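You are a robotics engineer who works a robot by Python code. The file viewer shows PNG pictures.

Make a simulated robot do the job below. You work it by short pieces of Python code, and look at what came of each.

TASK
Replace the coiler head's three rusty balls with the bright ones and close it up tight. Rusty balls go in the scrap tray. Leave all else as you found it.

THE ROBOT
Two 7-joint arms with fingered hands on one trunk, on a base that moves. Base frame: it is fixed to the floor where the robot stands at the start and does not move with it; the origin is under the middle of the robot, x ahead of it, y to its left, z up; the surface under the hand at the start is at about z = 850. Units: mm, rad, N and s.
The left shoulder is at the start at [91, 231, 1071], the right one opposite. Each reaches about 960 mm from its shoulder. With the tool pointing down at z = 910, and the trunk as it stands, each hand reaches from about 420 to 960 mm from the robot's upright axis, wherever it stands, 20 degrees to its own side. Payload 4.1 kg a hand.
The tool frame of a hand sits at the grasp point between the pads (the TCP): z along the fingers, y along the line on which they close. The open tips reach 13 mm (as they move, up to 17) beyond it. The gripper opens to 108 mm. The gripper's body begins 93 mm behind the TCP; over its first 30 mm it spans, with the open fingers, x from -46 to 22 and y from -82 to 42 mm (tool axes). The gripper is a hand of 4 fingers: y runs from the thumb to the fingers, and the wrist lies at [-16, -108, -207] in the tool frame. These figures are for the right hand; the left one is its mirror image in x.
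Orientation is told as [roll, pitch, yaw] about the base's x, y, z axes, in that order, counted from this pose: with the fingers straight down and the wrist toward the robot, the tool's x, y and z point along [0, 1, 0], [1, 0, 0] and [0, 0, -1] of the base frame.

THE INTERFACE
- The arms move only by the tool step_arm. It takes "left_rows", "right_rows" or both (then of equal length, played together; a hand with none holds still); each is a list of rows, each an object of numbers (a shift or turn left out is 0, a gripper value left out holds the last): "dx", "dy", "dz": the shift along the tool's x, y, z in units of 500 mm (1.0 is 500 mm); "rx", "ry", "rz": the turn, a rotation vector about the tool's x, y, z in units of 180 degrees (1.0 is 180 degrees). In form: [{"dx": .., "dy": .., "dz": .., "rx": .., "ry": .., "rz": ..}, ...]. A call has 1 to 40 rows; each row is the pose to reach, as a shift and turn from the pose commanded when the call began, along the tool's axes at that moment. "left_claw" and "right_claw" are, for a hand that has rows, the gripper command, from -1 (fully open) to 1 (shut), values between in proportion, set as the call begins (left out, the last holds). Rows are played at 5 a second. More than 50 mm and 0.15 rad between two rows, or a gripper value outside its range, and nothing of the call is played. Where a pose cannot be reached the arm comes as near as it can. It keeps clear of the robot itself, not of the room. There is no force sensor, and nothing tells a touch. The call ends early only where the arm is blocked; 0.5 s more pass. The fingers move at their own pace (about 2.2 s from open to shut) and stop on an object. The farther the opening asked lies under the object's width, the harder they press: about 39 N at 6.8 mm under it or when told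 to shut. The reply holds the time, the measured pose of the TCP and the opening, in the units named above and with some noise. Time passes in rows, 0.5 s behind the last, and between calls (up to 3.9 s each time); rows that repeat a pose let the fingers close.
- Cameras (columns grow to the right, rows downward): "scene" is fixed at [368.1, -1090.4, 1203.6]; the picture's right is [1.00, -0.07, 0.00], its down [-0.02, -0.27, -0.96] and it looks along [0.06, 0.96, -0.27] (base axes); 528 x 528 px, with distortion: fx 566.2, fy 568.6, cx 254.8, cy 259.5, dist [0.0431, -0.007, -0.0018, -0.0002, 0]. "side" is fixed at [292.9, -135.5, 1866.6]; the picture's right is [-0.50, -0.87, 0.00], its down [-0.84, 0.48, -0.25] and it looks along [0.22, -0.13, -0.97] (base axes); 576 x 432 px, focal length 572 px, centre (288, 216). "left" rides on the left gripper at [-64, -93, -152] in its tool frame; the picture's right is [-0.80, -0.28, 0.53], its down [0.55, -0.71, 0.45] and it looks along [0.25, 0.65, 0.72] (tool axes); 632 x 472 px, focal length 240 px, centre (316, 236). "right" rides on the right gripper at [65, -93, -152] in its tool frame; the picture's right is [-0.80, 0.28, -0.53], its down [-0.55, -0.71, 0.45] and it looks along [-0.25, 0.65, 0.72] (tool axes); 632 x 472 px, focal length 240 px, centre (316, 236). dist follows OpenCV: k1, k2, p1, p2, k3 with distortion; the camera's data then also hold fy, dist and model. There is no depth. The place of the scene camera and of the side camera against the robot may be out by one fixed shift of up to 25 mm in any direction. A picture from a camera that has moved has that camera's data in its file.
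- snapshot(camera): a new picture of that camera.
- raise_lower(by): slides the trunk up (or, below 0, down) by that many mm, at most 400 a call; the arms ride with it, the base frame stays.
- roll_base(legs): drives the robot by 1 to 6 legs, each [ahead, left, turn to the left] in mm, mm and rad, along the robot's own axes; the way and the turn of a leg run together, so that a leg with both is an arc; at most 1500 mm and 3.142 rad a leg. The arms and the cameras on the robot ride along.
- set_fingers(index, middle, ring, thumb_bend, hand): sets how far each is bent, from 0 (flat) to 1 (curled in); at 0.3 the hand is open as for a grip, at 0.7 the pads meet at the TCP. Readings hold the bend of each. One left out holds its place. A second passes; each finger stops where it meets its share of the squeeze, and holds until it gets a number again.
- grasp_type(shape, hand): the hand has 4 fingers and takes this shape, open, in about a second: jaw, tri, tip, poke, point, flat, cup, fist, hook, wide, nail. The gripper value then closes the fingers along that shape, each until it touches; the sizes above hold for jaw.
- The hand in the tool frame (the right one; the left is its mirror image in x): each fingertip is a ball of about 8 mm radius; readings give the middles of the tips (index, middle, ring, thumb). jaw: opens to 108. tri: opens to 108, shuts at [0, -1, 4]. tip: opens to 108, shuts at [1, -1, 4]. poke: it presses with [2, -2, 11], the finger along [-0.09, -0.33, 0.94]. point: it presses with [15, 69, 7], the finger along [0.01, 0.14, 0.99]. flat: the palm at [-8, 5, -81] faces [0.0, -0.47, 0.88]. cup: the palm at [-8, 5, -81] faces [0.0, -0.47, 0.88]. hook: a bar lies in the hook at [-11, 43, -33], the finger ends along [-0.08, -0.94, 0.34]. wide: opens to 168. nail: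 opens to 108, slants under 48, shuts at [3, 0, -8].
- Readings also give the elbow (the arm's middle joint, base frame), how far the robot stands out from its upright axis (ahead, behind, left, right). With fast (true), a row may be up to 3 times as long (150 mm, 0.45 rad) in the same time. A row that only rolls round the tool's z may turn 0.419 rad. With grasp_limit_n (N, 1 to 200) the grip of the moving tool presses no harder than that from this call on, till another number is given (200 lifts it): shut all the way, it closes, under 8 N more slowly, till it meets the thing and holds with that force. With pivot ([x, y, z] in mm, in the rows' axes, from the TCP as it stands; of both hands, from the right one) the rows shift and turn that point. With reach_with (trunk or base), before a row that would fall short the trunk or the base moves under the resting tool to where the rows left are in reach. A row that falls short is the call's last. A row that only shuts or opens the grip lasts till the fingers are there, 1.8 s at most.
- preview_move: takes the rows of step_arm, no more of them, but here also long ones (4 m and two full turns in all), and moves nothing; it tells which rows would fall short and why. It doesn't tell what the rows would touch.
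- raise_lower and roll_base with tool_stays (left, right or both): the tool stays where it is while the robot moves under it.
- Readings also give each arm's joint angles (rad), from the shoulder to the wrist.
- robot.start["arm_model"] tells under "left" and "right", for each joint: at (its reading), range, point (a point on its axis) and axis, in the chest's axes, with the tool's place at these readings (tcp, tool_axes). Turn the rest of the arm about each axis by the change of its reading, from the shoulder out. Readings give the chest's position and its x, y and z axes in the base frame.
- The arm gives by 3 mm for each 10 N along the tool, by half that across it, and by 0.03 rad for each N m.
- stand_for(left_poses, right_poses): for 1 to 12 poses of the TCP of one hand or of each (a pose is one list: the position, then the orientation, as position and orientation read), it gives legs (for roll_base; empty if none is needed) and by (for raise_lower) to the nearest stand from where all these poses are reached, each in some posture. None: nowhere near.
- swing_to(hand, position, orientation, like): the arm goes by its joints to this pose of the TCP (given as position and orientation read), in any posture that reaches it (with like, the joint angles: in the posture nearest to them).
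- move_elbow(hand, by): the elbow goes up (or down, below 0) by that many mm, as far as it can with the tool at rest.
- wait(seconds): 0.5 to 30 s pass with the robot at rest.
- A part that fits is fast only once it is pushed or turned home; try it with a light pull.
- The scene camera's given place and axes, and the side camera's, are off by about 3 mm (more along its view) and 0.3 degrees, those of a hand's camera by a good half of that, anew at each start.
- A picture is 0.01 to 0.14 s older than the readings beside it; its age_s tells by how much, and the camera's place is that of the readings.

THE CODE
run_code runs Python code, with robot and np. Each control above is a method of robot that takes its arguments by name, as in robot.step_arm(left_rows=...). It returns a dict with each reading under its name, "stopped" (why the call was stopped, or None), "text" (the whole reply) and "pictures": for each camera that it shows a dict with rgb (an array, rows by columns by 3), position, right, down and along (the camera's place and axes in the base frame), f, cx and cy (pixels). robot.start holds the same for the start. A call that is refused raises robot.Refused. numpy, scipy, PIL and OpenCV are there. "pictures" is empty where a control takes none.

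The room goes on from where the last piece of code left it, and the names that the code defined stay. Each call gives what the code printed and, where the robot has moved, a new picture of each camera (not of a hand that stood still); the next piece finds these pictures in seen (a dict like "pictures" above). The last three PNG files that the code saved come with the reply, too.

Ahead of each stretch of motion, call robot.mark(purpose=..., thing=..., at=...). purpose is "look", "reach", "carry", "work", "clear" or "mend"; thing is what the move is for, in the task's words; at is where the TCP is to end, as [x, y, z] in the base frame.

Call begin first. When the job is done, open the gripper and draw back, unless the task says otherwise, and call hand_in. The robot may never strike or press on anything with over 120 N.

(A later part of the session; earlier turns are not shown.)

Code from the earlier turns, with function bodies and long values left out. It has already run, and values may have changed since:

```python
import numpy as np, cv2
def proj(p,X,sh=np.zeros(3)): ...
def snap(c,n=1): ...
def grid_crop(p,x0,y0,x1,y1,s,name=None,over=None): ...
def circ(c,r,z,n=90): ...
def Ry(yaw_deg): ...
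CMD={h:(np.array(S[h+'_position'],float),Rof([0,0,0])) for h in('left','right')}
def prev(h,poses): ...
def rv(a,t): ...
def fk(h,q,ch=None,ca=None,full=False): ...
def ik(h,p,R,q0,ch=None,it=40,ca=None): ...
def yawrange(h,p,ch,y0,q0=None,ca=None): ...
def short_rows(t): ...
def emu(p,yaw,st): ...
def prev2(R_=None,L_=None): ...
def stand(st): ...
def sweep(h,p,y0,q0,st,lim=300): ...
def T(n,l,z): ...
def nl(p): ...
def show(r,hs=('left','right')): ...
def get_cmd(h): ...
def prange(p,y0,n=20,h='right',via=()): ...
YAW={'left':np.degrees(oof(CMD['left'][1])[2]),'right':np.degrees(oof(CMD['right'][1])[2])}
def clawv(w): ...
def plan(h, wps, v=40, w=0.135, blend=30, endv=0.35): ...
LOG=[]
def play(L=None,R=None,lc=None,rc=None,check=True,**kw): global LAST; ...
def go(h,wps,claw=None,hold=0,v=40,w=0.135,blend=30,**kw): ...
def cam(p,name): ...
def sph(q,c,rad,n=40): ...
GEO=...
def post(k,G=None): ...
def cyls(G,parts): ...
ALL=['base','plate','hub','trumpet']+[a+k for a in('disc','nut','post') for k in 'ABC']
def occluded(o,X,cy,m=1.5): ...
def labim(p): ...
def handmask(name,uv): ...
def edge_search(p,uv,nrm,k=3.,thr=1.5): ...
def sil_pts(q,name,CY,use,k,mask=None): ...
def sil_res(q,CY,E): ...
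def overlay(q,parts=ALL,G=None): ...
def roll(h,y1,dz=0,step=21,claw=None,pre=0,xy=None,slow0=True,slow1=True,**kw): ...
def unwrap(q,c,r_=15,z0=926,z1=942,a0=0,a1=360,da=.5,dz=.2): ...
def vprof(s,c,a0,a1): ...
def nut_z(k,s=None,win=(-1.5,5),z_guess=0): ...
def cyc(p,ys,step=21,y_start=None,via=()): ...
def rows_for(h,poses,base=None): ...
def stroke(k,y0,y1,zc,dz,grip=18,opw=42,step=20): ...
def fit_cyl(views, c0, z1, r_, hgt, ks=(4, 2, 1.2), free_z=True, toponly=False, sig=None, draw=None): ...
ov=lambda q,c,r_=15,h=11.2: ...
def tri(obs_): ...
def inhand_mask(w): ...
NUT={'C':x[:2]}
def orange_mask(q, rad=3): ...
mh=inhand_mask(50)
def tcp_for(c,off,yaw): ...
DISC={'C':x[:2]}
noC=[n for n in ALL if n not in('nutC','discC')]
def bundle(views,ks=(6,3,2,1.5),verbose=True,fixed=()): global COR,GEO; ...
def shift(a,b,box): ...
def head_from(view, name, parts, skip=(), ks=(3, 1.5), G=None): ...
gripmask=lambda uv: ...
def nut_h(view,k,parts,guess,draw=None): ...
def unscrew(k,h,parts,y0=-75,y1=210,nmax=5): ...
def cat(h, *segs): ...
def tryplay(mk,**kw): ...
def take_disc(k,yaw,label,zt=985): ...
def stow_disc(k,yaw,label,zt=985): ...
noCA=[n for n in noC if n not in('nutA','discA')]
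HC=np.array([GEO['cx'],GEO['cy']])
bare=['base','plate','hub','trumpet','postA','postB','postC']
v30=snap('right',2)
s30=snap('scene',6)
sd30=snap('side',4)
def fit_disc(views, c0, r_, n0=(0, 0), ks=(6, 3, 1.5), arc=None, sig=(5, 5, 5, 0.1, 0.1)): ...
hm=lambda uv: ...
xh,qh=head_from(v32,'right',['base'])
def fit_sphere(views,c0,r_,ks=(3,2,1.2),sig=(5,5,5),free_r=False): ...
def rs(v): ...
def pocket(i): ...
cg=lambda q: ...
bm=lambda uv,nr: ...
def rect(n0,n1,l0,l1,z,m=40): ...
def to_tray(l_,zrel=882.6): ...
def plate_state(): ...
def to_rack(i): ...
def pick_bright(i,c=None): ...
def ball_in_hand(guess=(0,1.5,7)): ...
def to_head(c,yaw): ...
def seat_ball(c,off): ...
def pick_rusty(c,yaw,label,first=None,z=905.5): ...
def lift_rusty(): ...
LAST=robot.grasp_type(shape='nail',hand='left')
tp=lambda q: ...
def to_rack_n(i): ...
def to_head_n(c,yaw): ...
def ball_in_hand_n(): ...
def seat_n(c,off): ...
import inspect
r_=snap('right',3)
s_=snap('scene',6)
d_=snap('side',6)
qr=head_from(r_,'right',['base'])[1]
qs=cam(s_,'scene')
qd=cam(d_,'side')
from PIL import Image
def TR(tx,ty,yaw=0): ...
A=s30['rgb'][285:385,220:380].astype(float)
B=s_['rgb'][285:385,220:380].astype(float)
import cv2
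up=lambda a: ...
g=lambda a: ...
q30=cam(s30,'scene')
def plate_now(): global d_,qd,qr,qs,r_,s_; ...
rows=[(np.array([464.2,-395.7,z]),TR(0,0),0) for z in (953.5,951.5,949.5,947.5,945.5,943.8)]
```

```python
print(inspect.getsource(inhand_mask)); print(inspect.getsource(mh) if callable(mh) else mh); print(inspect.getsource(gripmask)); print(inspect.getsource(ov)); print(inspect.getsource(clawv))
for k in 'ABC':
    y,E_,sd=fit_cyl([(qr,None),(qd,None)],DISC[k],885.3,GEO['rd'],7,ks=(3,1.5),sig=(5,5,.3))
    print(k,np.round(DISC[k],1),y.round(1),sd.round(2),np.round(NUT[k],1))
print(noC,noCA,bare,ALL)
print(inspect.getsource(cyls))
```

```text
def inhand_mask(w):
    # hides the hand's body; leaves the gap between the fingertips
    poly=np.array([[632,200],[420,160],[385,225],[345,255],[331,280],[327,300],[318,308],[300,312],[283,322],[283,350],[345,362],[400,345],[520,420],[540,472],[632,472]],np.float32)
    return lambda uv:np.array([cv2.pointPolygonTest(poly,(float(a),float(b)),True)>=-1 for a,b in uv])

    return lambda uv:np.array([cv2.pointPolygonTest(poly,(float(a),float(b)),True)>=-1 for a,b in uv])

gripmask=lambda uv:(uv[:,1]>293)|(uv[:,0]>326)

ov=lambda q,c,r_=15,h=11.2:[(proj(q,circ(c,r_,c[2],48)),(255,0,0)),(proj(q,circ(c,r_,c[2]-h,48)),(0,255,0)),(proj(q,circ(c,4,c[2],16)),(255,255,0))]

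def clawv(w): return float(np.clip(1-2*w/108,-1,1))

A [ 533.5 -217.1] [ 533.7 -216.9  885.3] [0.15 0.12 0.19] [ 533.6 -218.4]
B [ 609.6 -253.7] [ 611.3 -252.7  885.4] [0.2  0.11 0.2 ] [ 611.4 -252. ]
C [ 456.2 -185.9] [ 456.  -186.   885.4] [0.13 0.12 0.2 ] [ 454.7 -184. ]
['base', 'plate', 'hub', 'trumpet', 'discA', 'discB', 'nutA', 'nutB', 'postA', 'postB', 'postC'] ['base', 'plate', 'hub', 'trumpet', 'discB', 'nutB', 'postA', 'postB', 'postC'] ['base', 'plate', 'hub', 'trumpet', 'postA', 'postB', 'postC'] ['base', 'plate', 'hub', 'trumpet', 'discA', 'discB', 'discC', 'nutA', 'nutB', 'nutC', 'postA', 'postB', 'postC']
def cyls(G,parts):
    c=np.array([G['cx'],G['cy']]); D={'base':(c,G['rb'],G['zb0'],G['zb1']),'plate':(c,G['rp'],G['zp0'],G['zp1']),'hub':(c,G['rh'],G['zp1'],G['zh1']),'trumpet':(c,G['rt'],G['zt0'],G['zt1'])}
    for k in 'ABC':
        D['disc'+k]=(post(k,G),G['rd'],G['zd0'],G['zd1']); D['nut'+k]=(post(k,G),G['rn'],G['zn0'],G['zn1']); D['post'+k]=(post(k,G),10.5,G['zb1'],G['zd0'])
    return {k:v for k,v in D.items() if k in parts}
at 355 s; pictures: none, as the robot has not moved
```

```python
DOFF=np.array([-.4,-.3])
DISC['A']=np.array([533.6,-217.0]); DISC['B']=np.array([610.8,-253.0]); DISC['C']=np.array([456.1,-186.0])
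robot.mark(purpose='clear',thing='coiler plate',at=[464,-395.7,985])
p=CMD['right'][0].copy()
rows=[(p+[0,0,z],Ry(0),0) for z in (1.5,2.5,3,3)]+plan('right',[(np.r_[p[:2],984],0)],v=20,endv=.9)[0:]
rows=rows[:4]+[(np.r_[p[:2],z],Ry(0),0) for z in (954,968,984)]
r=play(R=rows,rc=clawv(68))
t=tcp_for(DISC['A'],DOFF,5)
robot.mark(purpose='reach',thing='first orange disc',at=[*t,884.6])
P_=cat('right',([(np.r_[t,935],5),(np.r_[t,900],5)],dict(v=40,blend=30,endv=.4)),([(np.r_[t,884.6],5)],dict(v=10)))
r=play(R=P_)
v=snap('right',2); xh,q=head_from(v,'right',['base','plate']); print(xh.round(3))
y,E_,sd=fit_cyl([(cam(v,'right'),inhand_mask(44))],DISC['A'],885.3,GEO['rd'],7,ks=(3,1.5),sig=(5,5,.3)); print(y.round(1),sd.round(2))
grid_crop(cam(v,'right'),230,200,400,370,6,'a.png',ov(cam(v,'right'),y,GEO['rd'],7))
```

```text
right t 356.9 pos [464.8, -396.6, 984.6] yaw 0 err [ 0.6 -0.9  0.6] [ 0.06  0.23 -0.  ] w 66.8 bend [0.45, 0.45, 0.95, 0.46]  
right t 359.6 pos [535.4, -216.5, 885.0] yaw 5.0 err [1.5 0.1 0.4] [ 0.05  0.12 -0.07] w 66.8 bend [0.45, 0.45, 0.95, 0.46]  
[ 0.061 -0.682  0.012 -0.     0.    -0.     0.   ]
[ 533.1 -217.6  885.3] [0.22 0.12 0.28]
at 360 s; pictures: scene, right, side, a.png
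```

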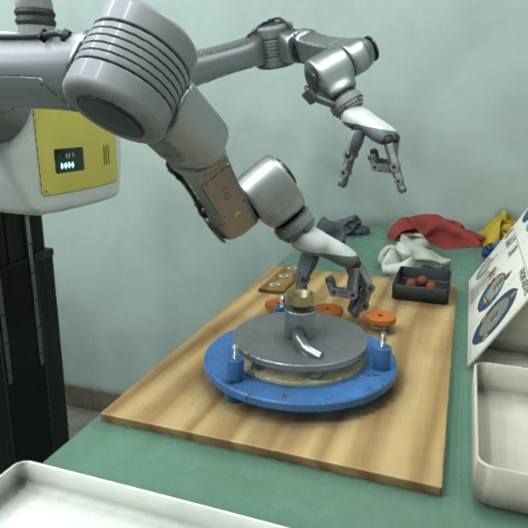

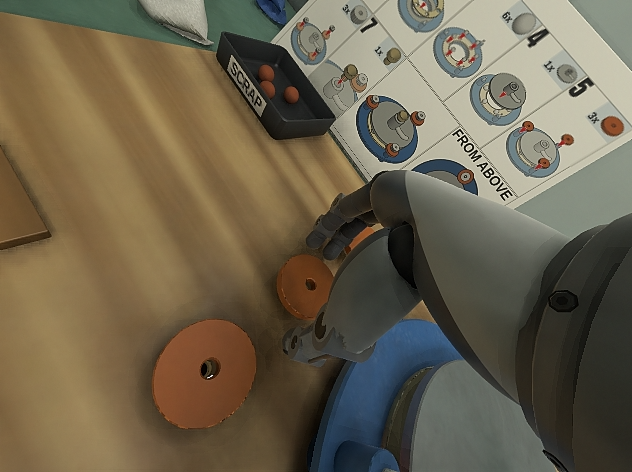

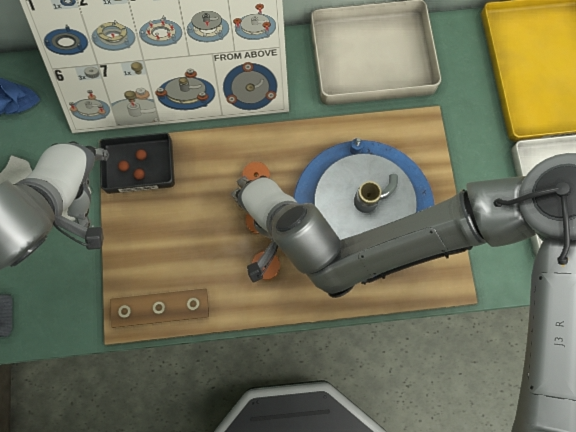

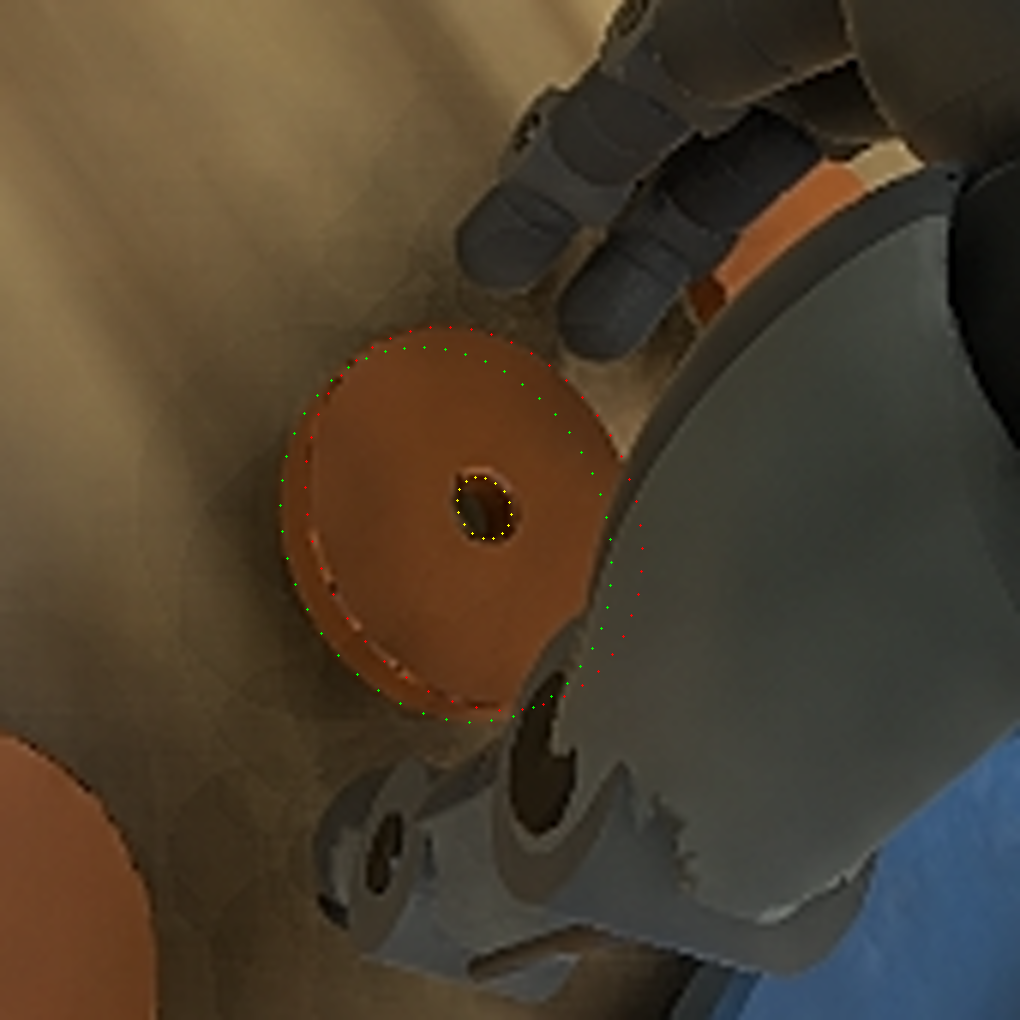

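```python
robot.mark(purpose='reach',thing='first orange disc',at=[*CMD['right'][0]])
r=play(R=[(CMD['right'][0].copy(),Ry(5),5)],rc=1.0,grasp_limit_n=10)
print(r['right_fingertips'])
def inhand(v,r_,h,c0=None,draw=None,ztop=1.0):
    q=cam(v,'right'); Rm=CMD['right'][1]
    # TCP from the camera's own pose (same reading as the picture)
    Rc=np.c_[v['right'],v['down'],v['along']]
    tcp=np.array(v['position'])-Rm@np.array([65,-93,-152.])
    y,E_,sd=fit_cyl([(q,inhand_mask(44))],tcp[:2],tcp[2]+ztop,r_,h,ks=(4,2,1.3),sig=(5,5,3))
    if draw: grid_crop(q,250,220,370,340,8,draw,ov(q,y,r_,h))
    return y,tcp,sd
if 38<r['right_gripper_width']<52:
    t=tcp_for(post('A'),DOFF,6)
    robot.mark(purpose='carry',thing='first orange disc',at=[*t,922.6])
    p=CMD['right'][0]
    P_=cat('right',([(np.r_[p[:2],905],5)],dict(v=12,endv=1)),([(np.r_[p[:2],962],5),(np.r_[t,964],6),(np.r_[t,946],6)],dict(v=32,blend=28,endv=.25)))
    r=play(R=P_)
    v=snap('right',3); xh,q=head_from(v,'right',['base','plate','trumpet']); print(xh.round(3))
    y,tcp,sd=inhand(v,GEO['rd'],7,draw='a.png'); print(y.round(1),tcp.round(1),sd.round(2))
    y,E_,sd=fit_cyl([(q,inhand_mask(44))],y[:2],y[2],GEO['rd'],7,ks=(3,1.5)); print('disc rel post',(y[:2]-post('A')).round(2),y[2].round(1),sd.round(2))
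```

```text
right t 361.1 pos [535.2, -216.5, 885.2] yaw 5 err [1.3 0.1 0.6] [ 0.05  0.12 -0.07] w 43.5 bend [0.54, 0.55, 0.96, 0.53]  
[[10.6, 29.0, 3.9], [-9.5, 28.6, 3.6], [-26.8, -6.9, -60.7], [-2.9, -30.5, 3.3]]
right t 363.6 pos [450.5, -285.6, 946.0] yaw 6.0 err [ 0.7 -2.   0. ] [ 0.09  0.24 -0.04] w 41.5 bend [0.55, 0.56, 1.0, 0.54]  
[ 0.477  0.969  0.066  0.     0.    -0.     0.   ]
[ 449.4 -282.8  948. ] [ 451.4 -285.1  947.5] [0.55 0.17 0.8 ]
disc rel post [-0.57  0.33] 947.9 [0.56 0.17 0.82]
at 364 s; pictures: scene, right, side, a.png
```

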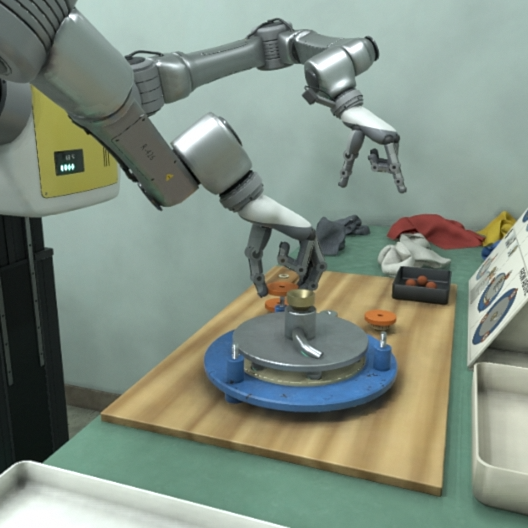

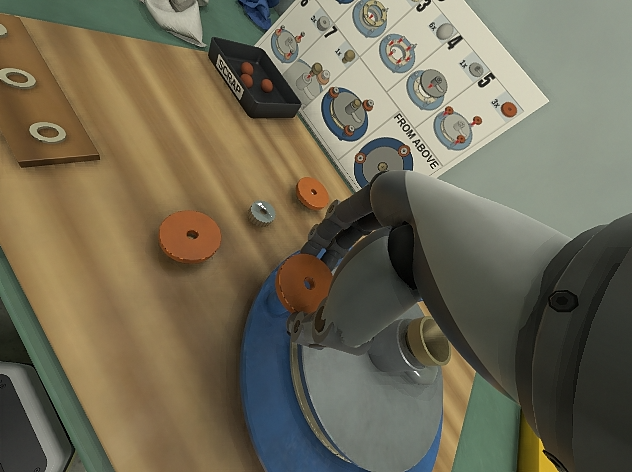

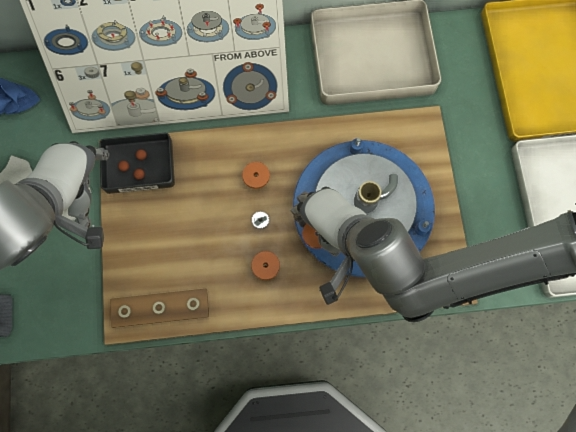

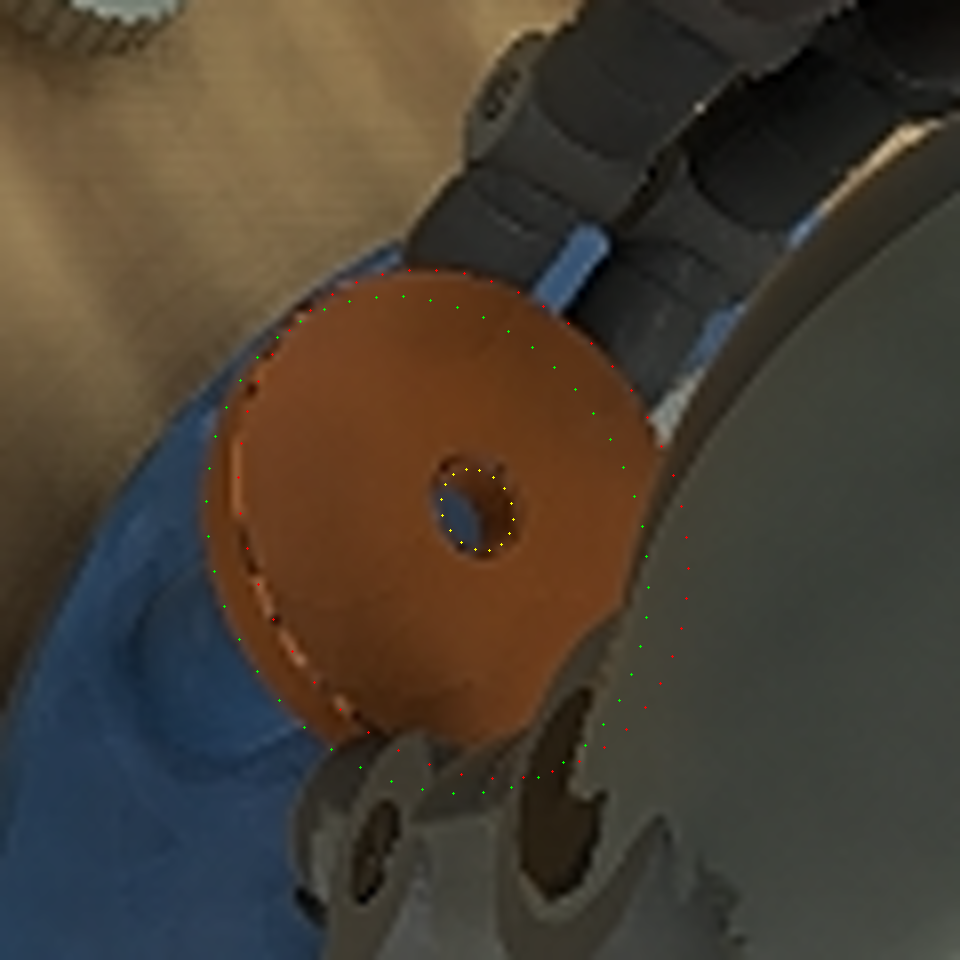

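```python
s_=snap('scene',6); d_=snap('side',6); qs=cam(s_,'scene'); qd=cam(d_,'side')
yy=y.copy()
def crop_at(q,P,hw,s,name,over):
    uv=proj(q,np.array(P,float)[None])[0]; grid_crop(q,int(uv[0]-hw),int(uv[1]-hw),int(uv[0]+hw),int(uv[1]+hw),s,name,over)
st=lambda q,k:[(proj(q,circ(post(k),4,z,24)),(0,255,255)) for z in (915,934)]
crop_at(qs,yy,30,14,'a.png',ov(qs,yy,GEO['rd'],7)+st(qs,'A'))
crop_at(qd,yy,30,14,'b.png',ov(qd,yy,GEO['rd'],7))
```

```text
at 364 s; pictures: a.png, b.png
```

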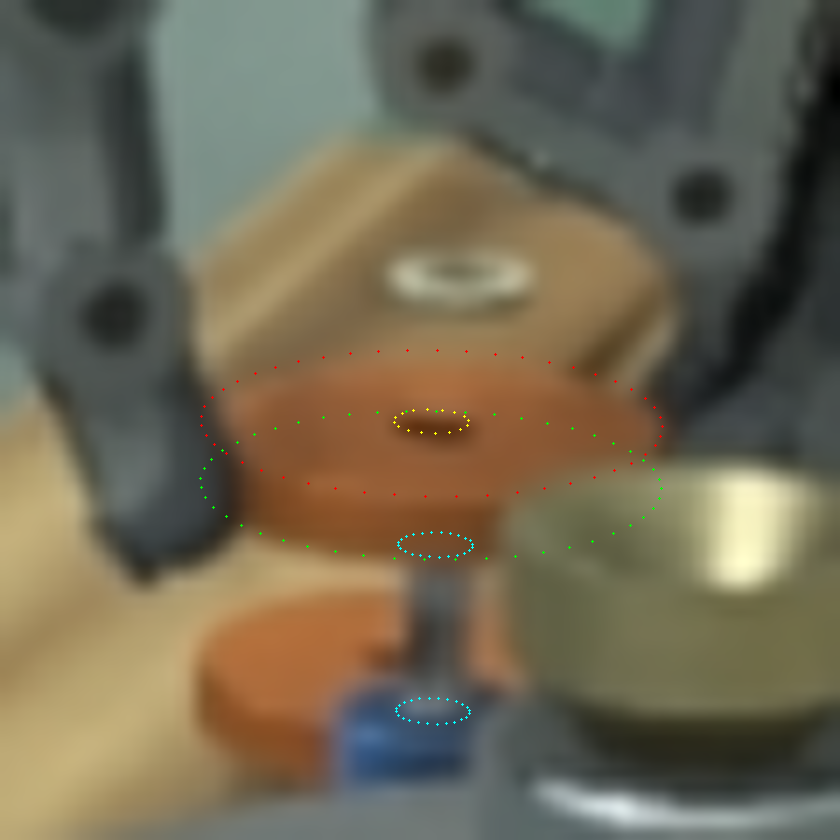

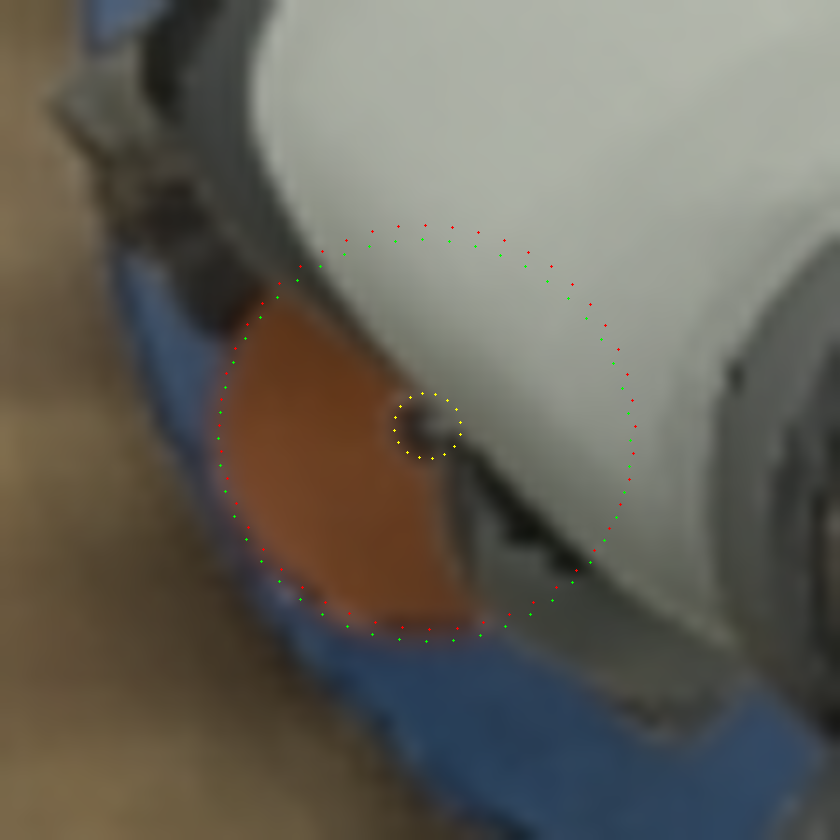

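```python
p=CMD['right'][0].copy(); t=p[:2]+np.array([.5,-.4])
r=play(R=[(np.r_[t,z],Ry(6),6) for z in (943,939.5,936,931,926,923,921.7)])
def disc_check(k,parts,draw='a.png'):
    v=snap('right',3); xh,q=head_from(v,'right',parts)
    z=LAST['right_position'][2]+1
    y,E_,sd=fit_cyl([(q,inhand_mask(44))],post(k),z,GEO['rd'],7,ks=(4,2,1.3)); print('disc rel post',(y[:2]-post(k)).round(2),y[2].round(1),sd.round(2),'head',xh[:3].round(2))
    grid_crop(q,250,220,370,340,8,draw,ov(q,y,GEO['rd'],7)+[(proj(q,circ(post(k),3.2,934,24)),(0,255,255))])
    return y
y=disc_check('A',['base','plate','trumpet'])
```

```text
right t 365.5 pos [450.0, -285.3, 922.6] yaw 6 err [-0.3 -1.3  0.9] [ 0.09  0.24 -0.04] w 41.1 bend [0.55, 0.56, 1.0, 0.55]  
disc rel post [-0.1  -0.29] 923.9 [0.52 0.16 0.77] head [ 0.36  0.47 -0.93]
at 365 s; pictures: scene, right, side, a.png
```

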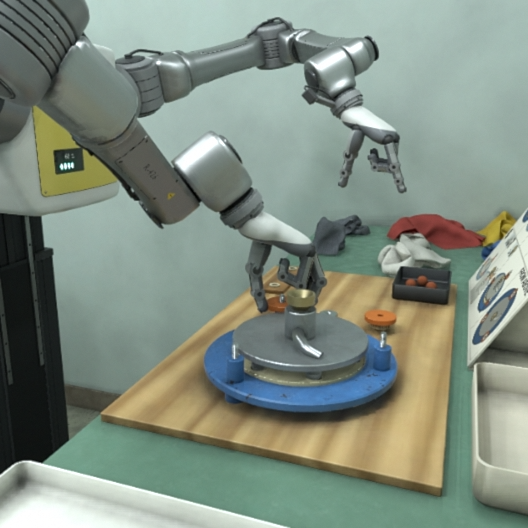

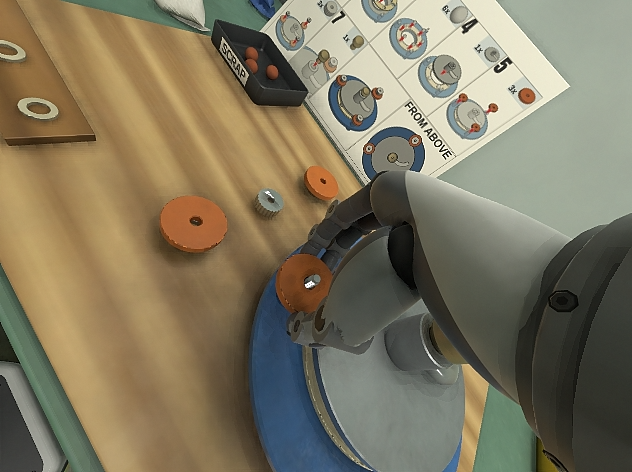

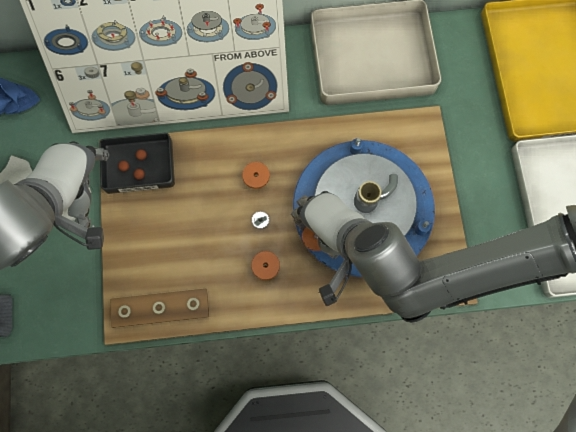

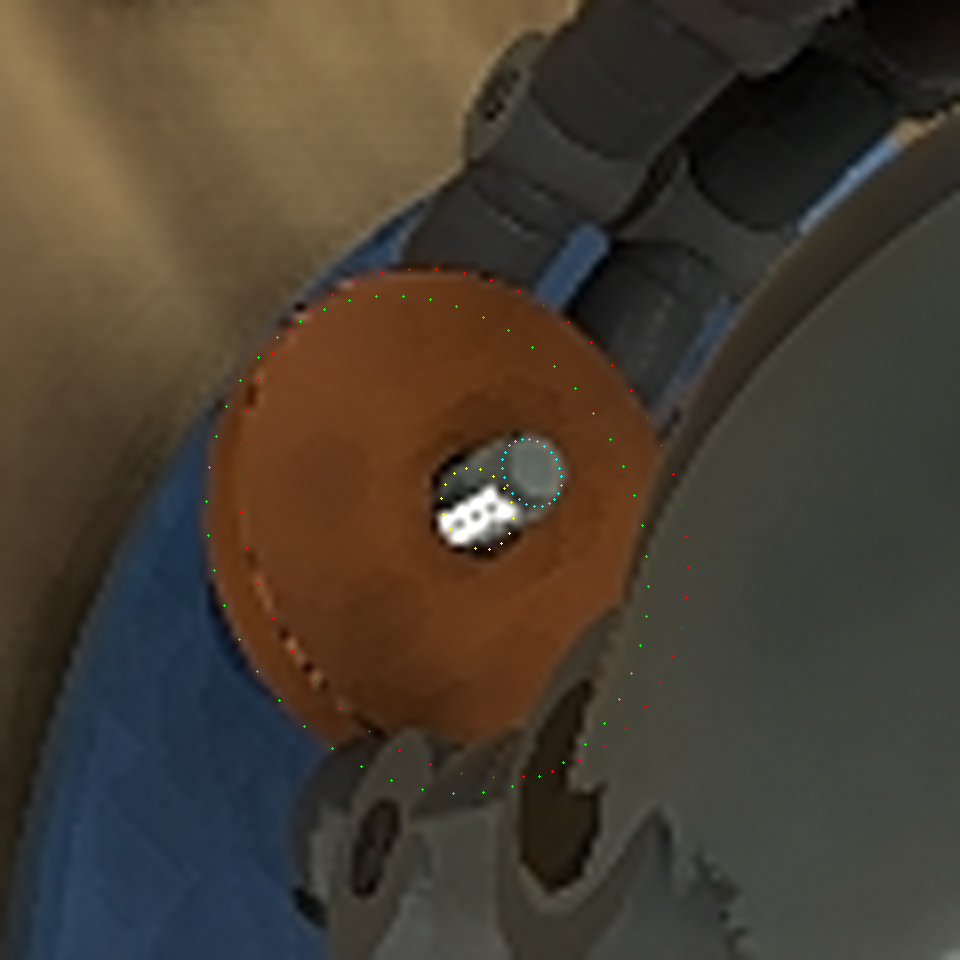

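```python
def leave(zup,opw,thing,pre=3,steps=(8,20)):
    p=CMD['right'][0].copy(); yw=YAW['right']
    robot.mark(purpose='clear',thing=thing,at=[p[0],p[1],zup])
    zs=[p[2]+.3*i for i in range(pre)]+[p[2]+s for s in steps if p[2]+s<zup-5]+[zup]
    return play(R=[(np.r_[p[:2],z],Ry(yw),yw) for z in zs],rc=clawv(opw))
def fetch_rows(first,wps,t,zg,yaw,zpre=18):
    return cat('right',*first,(wps+[(np.r_[t,zg+zpre],yaw)],dict(v=40,w=.145,blend=30,endv=.4)),([(np.r_[t,zg],yaw)],dict(v=11)))
p=CMD['right'][0].copy()
robot.mark(purpose='clear',thing='first orange disc',at=[p[0],p[1],950])
r=play(R=[(p+[0,0,dz],Ry(6),6) for dz in (0,.3,1,8,20,30)],rc=clawv(67))
t=tcp_for(DISC['B'],DOFF,58)
robot.mark(purpose='reach',thing='second orange disc',at=[*t,884.6])
P_=fetch_rows([],[(np.r_[p[0]+40,p[1]+12,957],20),(np.r_[t,935],58)],t,884.6,58)
r=play(R=P_)
v=snap('right',2)
y,E_,sd=fit_cyl([(cam(v,'right'),inhand_mask(44))],DISC['B'],885.3,GEO['rd'],7,ks=(3,1.5),sig=(5,5,.3)); print(y.round(1),sd.round(2),(y[:2]-np.array(r['right_position'][:2])).round(1))
```

```text
right t 368.2 pos [449.5, -285.1, 953.6] yaw 6 err [-0.8 -1.1  1.9] [ 0.09  0.24 -0.04] w 67.9 bend [0.45, 0.45, 0.95, 0.45]  
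right t 370.9 pos [609.8, -253.2, 885.2] yaw 58.0 err [-0.8 -0.7  0.6] [-0.09 -0.15 -0.02] w 67.9 bend [0.45, 0.45, 0.95, 0.45]  
[ 611.3 -252.3  885.4] [0.18 0.17 0.28] [1.5 0.9]
at 371 s; pictures: scene, right, side
```

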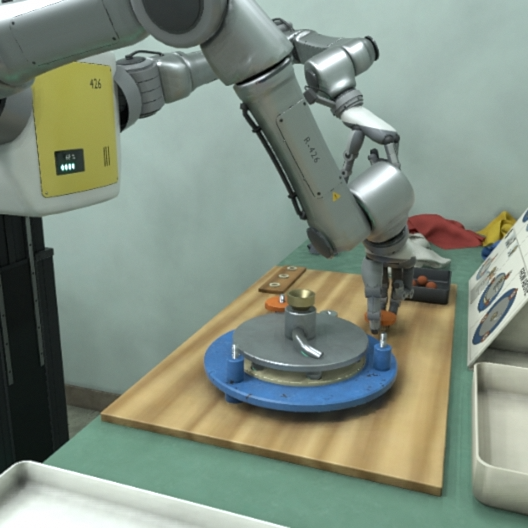

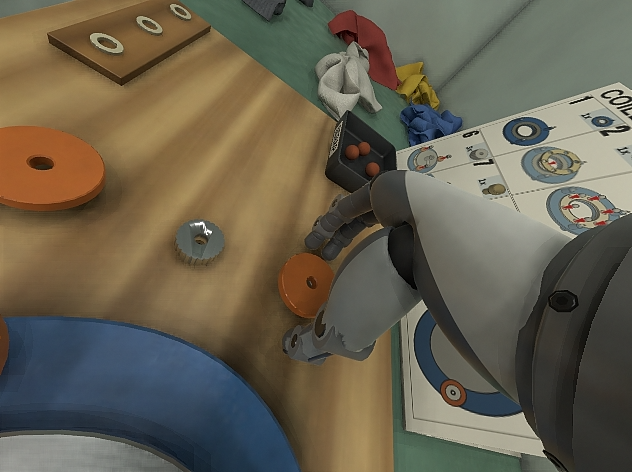

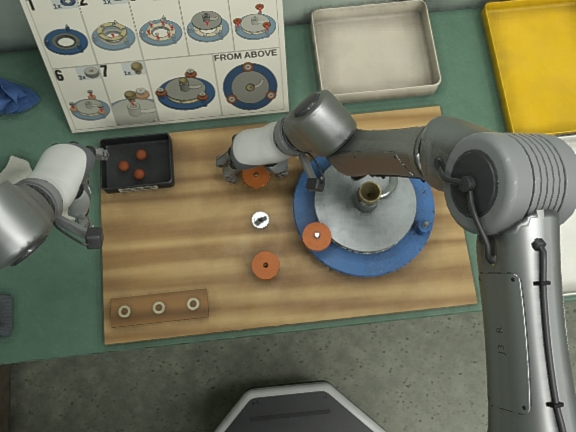

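```python
p=CMD['right'][0].copy()+[.7,.6,0]
r=play(R=[(p,Ry(58),58)]*5,rc=1.0,grasp_limit_n=10)
print(r['right_fingertips'])
assert 38<r['right_gripper_width']<52
t=tcp_for(post('B'),DOFF,66)
robot.mark(purpose='carry',thing='second orange disc',at=[*t,922])
P_=cat('right',([(np.r_[p[:2],905],58)],dict(v=12,endv=1)),([(np.r_[p[:2],962],58),(np.r_[t,964],66),(np.r_[t,946],66)],dict(v=36,blend=28,endv=.22)))
r=play(R=P_)
def hover_check(k,parts,r_,h,ztop=1.3,fixed=True):
    global qs,qd,qh
    v=snap('right',3); xh,qh=head_from(v,'right',parts)
    z=LAST['right_position'][2]+ztop
    y,E_,sd=fit_cyl([(qh,inhand_mask(44))],post(k),z,r_,h,ks=(4,2,1.3),sig=(5,5,1.5)); print('rel post',(y[:2]-post(k)).round(2),y[2].round(1),sd.round(2),'head',xh[:3].round(2))
    grid_crop(qh,250,220,370,340,7,'a.png',ov(qh,y,r_,h))
    qs=cam(snap('scene',6),'scene'); qd=cam(snap('side',6),'side')
    crop_at(qs,y,30,12,'b.png',ov(qs,y,r_,h)+st(qs,k)); crop_at(qd,y,30,12,'c.png',ov(qd,y,r_,h))
    return y
y=hover_check('B',['base','plate','trumpet','discA'],GEO['rd'],7)
```

```text
right t 373.2 pos [611.9, -253.4, 885.4] yaw 58 err [ 0.6 -1.5  0.8] [-0.09 -0.15 -0.02] w 40.3 bend [0.55, 0.56, 1.0, 0.54]  
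[[10.3, 27.7, 4.3], [-10.2, 25.8, 4.0], [-27.3, -6.0, -69.5], [-2.8, -32.3, 3.0]]
right t 376.1 pos [561.4, -437.3, 946.5] yaw 66.0 err [ 0.3 -1.5  0.5] [-0.22  0.22  0.  ] w 39.9 bend [0.55, 0.56, 1.0, 0.55]  
rel post [-1.48 -2.9 ] 947.1 [0.32 0.35 0.67] head [0.9  0.45 1.03]
at 376 s; pictures: scene, right, side, a.png, b.png, c.png
```

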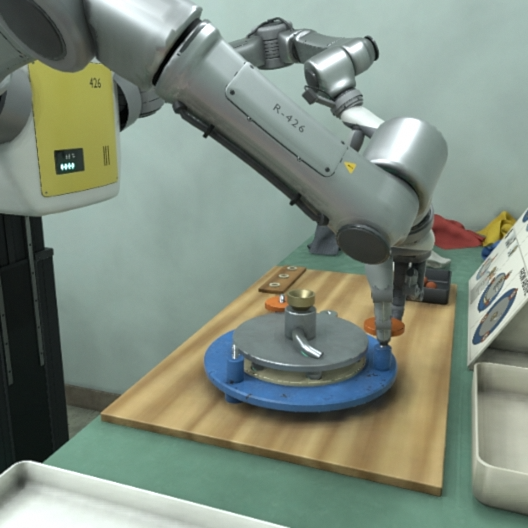

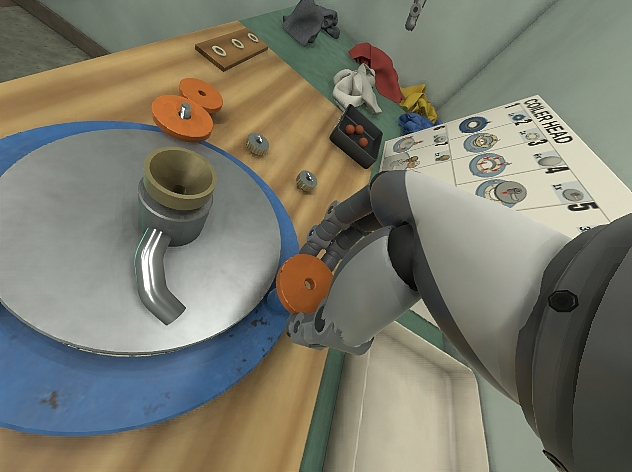

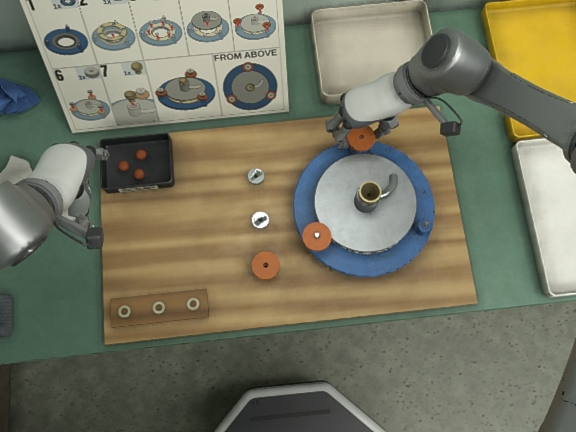

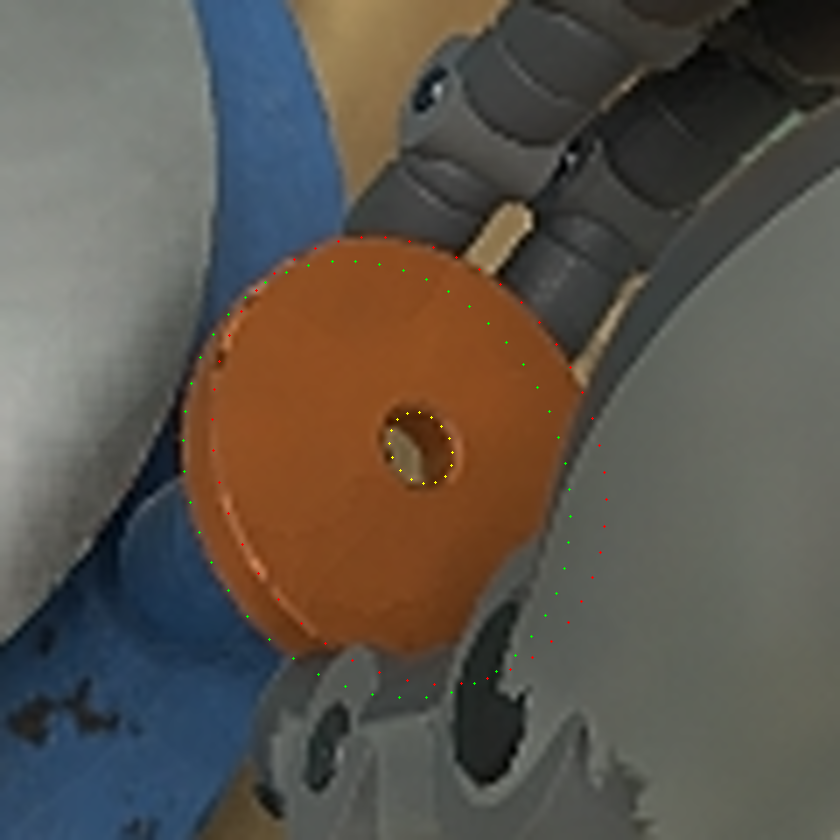

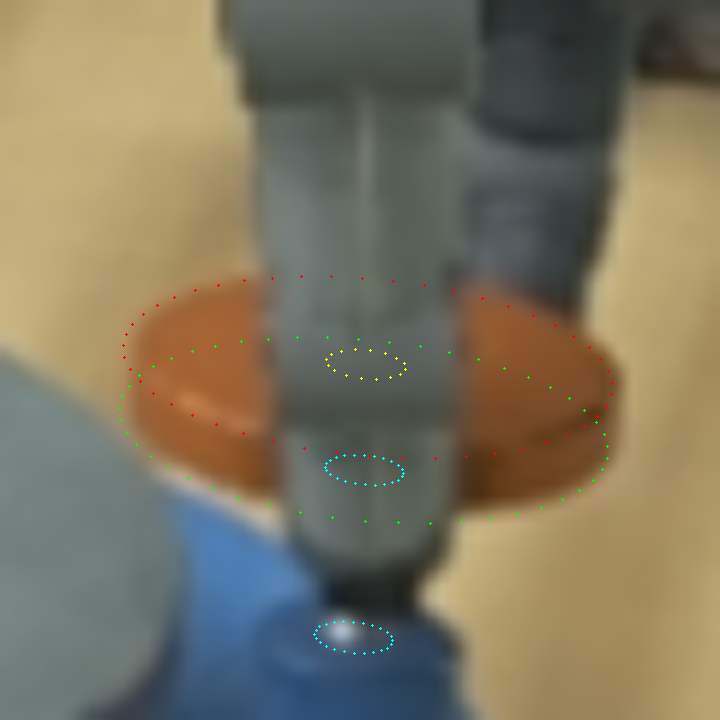

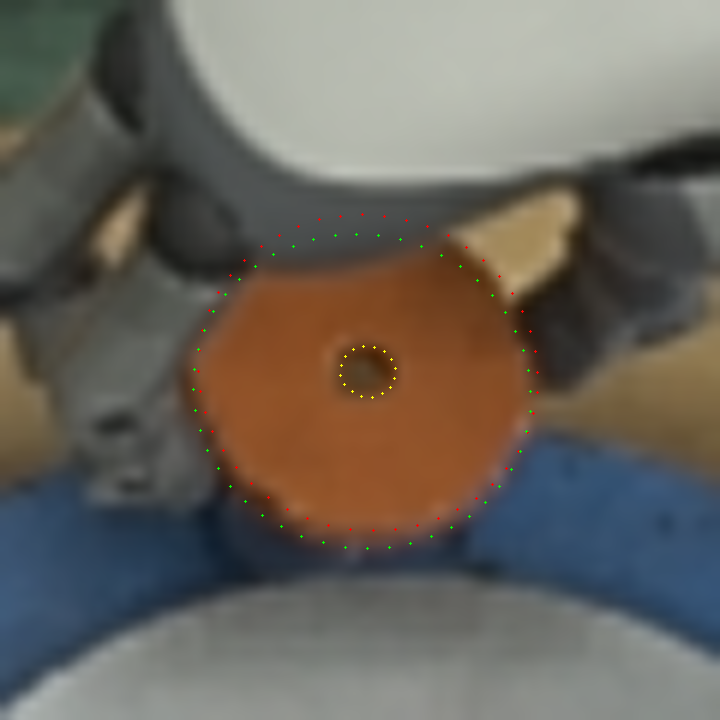

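```python
def joint_fit(y,r_,h,k):
    ms=lambda uv:np.zeros(len(uv),bool)
    z,E_,sd=fit_cyl([(qh,inhand_mask(44)),(qs,None),(qd,None)],y[:2],y[2],r_,h,ks=(2,1.3))
    print('joint',(z[:2]-post(k)).round(2),z[2].round(1),sd.round(2)); return z
z=joint_fit(y,GEO['rd'],7,'B')
d=post('B')-(z[:2]*.7+.3*(post('B')+[-.9,-2.6])); print(d)
p=CMD['right'][0].copy(); t=p[:2]+d
r=play(R=[(np.r_[p[:2]+d*.8,945],Ry(66),66)]+[(np.r_[t,z_],Ry(66),66) for z_ in (943.5,941,938.5,935.5,931,926,923,921.7)])
y=disc_check('B',['base','plate','trumpet','discA'])
```

```text
joint [-1.39 -3.08] 947.4 [0.12 0.14 0.17]
[1.24351508 2.93329677]
right t 378.4 pos [563.0, -434.7, 924.1] yaw 66 err [ 0.6 -1.9  2.4] [-0.22  0.22  0.  ] w 40.5 bend [0.55, 0.56, 1.0, 0.54]  
disc rel post [-0.84  0.19] 923.3 [0.34 0.37 0.71] head [1.59 0.3  0.6 ]
at 378 s; pictures: scene, right, side, a.png
```

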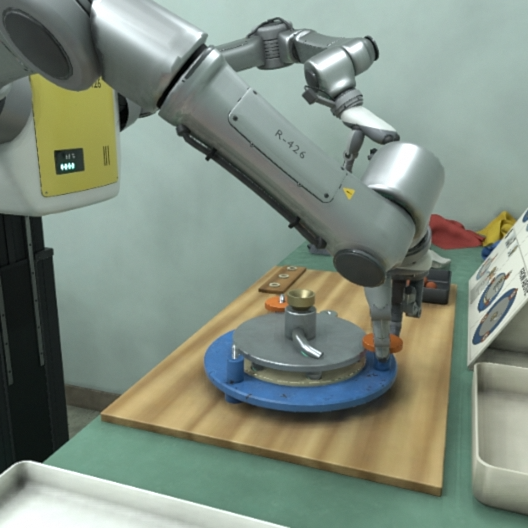

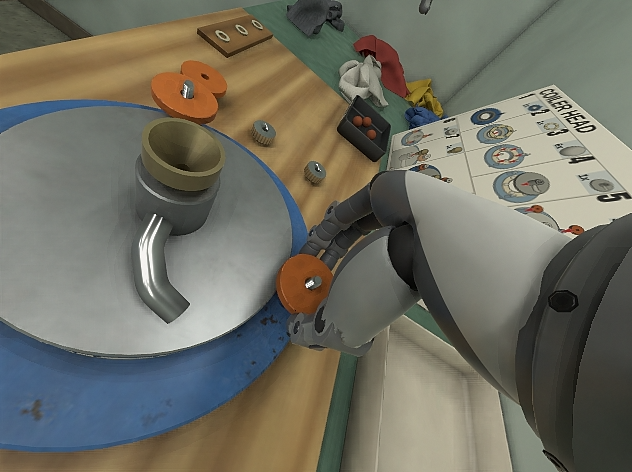

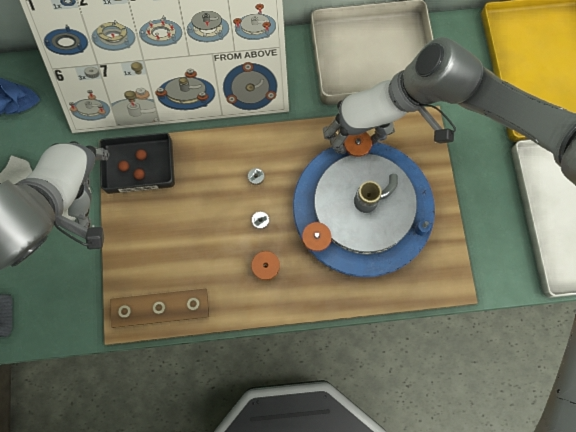

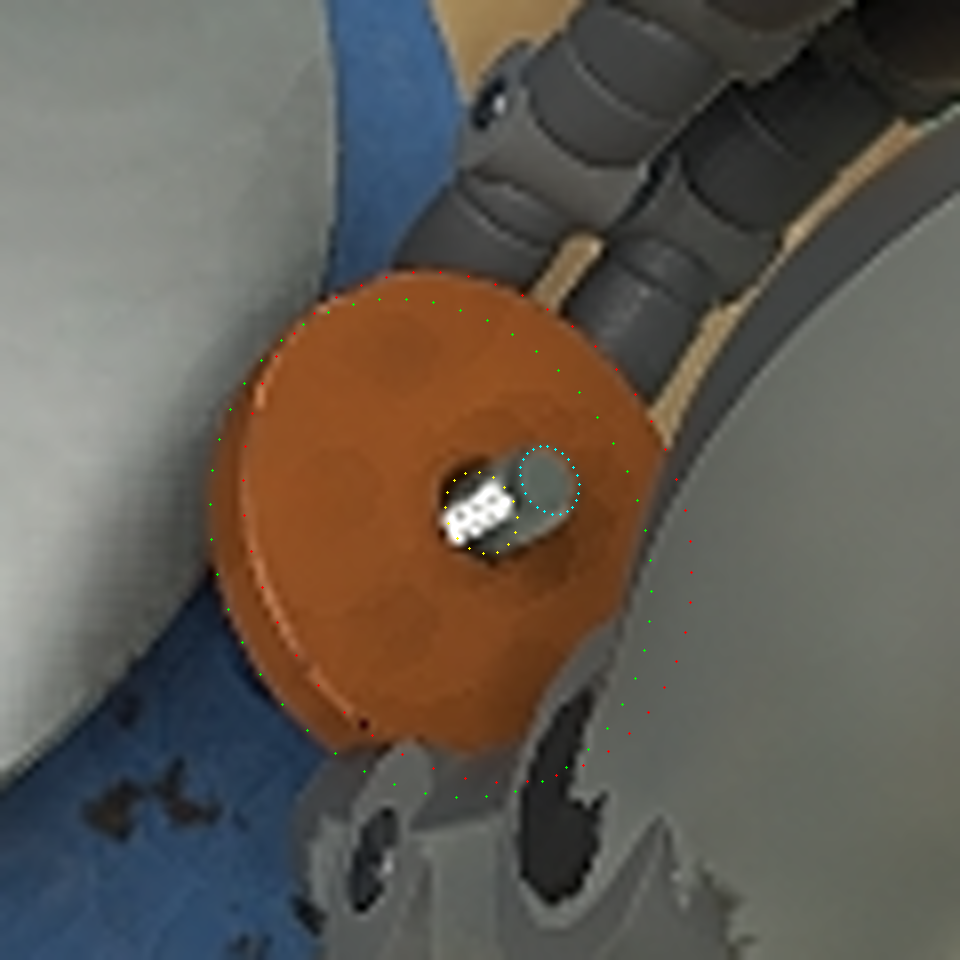

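```python
p=CMD['right'][0].copy()
robot.mark(purpose='clear',thing='second orange disc',at=[p[0],p[1],952])
r=play(R=[(p+[0,0,dz],Ry(66),66) for dz in (.5,1,1.5,8,20,31)],rc=clawv(67))
t=tcp_for(DISC['C'],DOFF,95)
robot.mark(purpose='reach',thing='third orange disc',at=[*t,884.6])
P_=fetch_rows([],[(np.r_[555,-400,970],69),(np.r_[505,-265,965],85),(np.r_[t,940],95)],t,884.6,95)
print(len(P_))
r=play(R=P_)
v=snap('right',2)
y,E_,sd=fit_cyl([(cam(v,'right'),inhand_mask(44))],DISC['C'],885.3,GEO['rd'],7,ks=(3,1.5),sig=(5,5,.3)); print(y.round(1),sd.round(2),(y[:2]-np.array(r['right_position'][:2])).round(1))
```

```text
right t 381.5 pos [563.8, -435.0, 953.3] yaw 66 err [ 1.4 -2.2  0.6] [-0.22  0.22  0.  ] w 67.7 bend [0.45, 0.45, 0.95, 0.45]  
12
right t 384.2 pos [455.3, -185.0, 885.1] yaw 95.0 err [-0.4  0.7  0.5] [0.04 0.18 0.17] w 68.0 bend [0.45, 0.45, 0.95, 0.45]  
[ 455.1 -186.4  885.3] [0.13 0.21 0.28] [-0.2 -1.4]
at 384 s; pictures: scene, right, side
```

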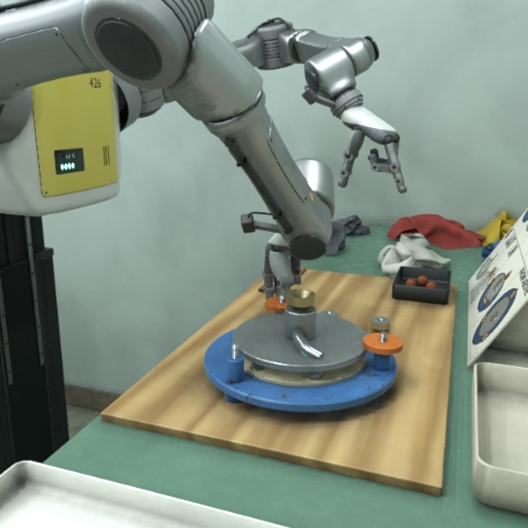

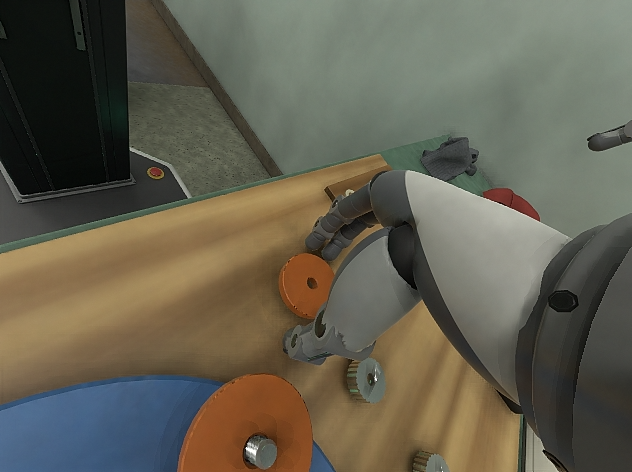

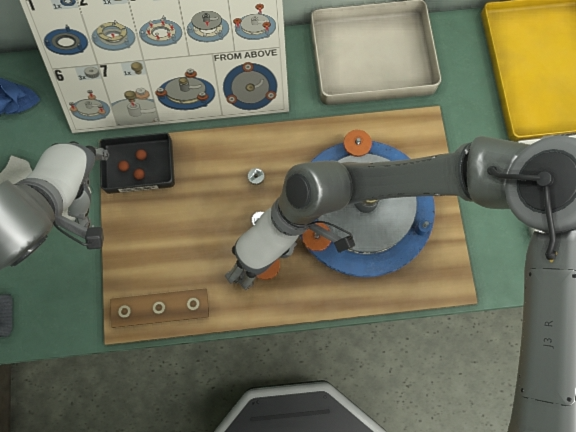

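```python
p=CMD['right'][0].copy()
r=play(R=[(p,Ry(95),95)],rc=1.0,grasp_limit_n=10)
print(r['right_fingertips'])
assert 38<r['right_gripper_width']<52
t=tcp_for(post('C'),[0,-1],126)
robot.mark(purpose='carry',thing='third orange disc',at=[*t,922])
P_=cat('right',([(np.r_[p[:2],905],95)],dict(v=12,endv=1)),([(np.r_[p[:2],965],97),(np.r_[400,-300,975],110),(np.r_[t,968],126),(np.r_[t,946],126)],dict(v=38,w=.145,blend=28,endv=.2)))
r=play(R=P_)
y=hover_check('C',['base','plate','trumpet','discA','discB'],GEO['rd'],7)
z=joint_fit(y,GEO['rd'],7,'C')
```

```text
right t 385.7 pos [455.1, -184.9, 885.5] yaw 95 err [-0.6  0.8  0.9] [0.04 0.18 0.17] w 44.1 bend [0.55, 0.55, 0.95, 0.53]  
[[10.2, 28.2, 4.5], [-9.9, 27.5, 3.9], [-27.3, -6.7, -60.3], [-3.4, -33.2, 3.3]]
right t 389.0 pos [371.2, -458.0, 946.4] yaw 126.0 err [-1.9 -1.8  0.4] [-0.03  0.33 -0.06] w 41.9 bend [0.56, 0.56, 1.0, 0.55]  
rel post [-1.29 -1.55] 946.9 [0.2  0.48 0.73] head [-1.5   0.52  0.32]
joint [-1.06 -2.25] 947.9 [0.11 0.16 0.17]
at 389 s; pictures: scene, right, side, a.png, b.png, c.png
```

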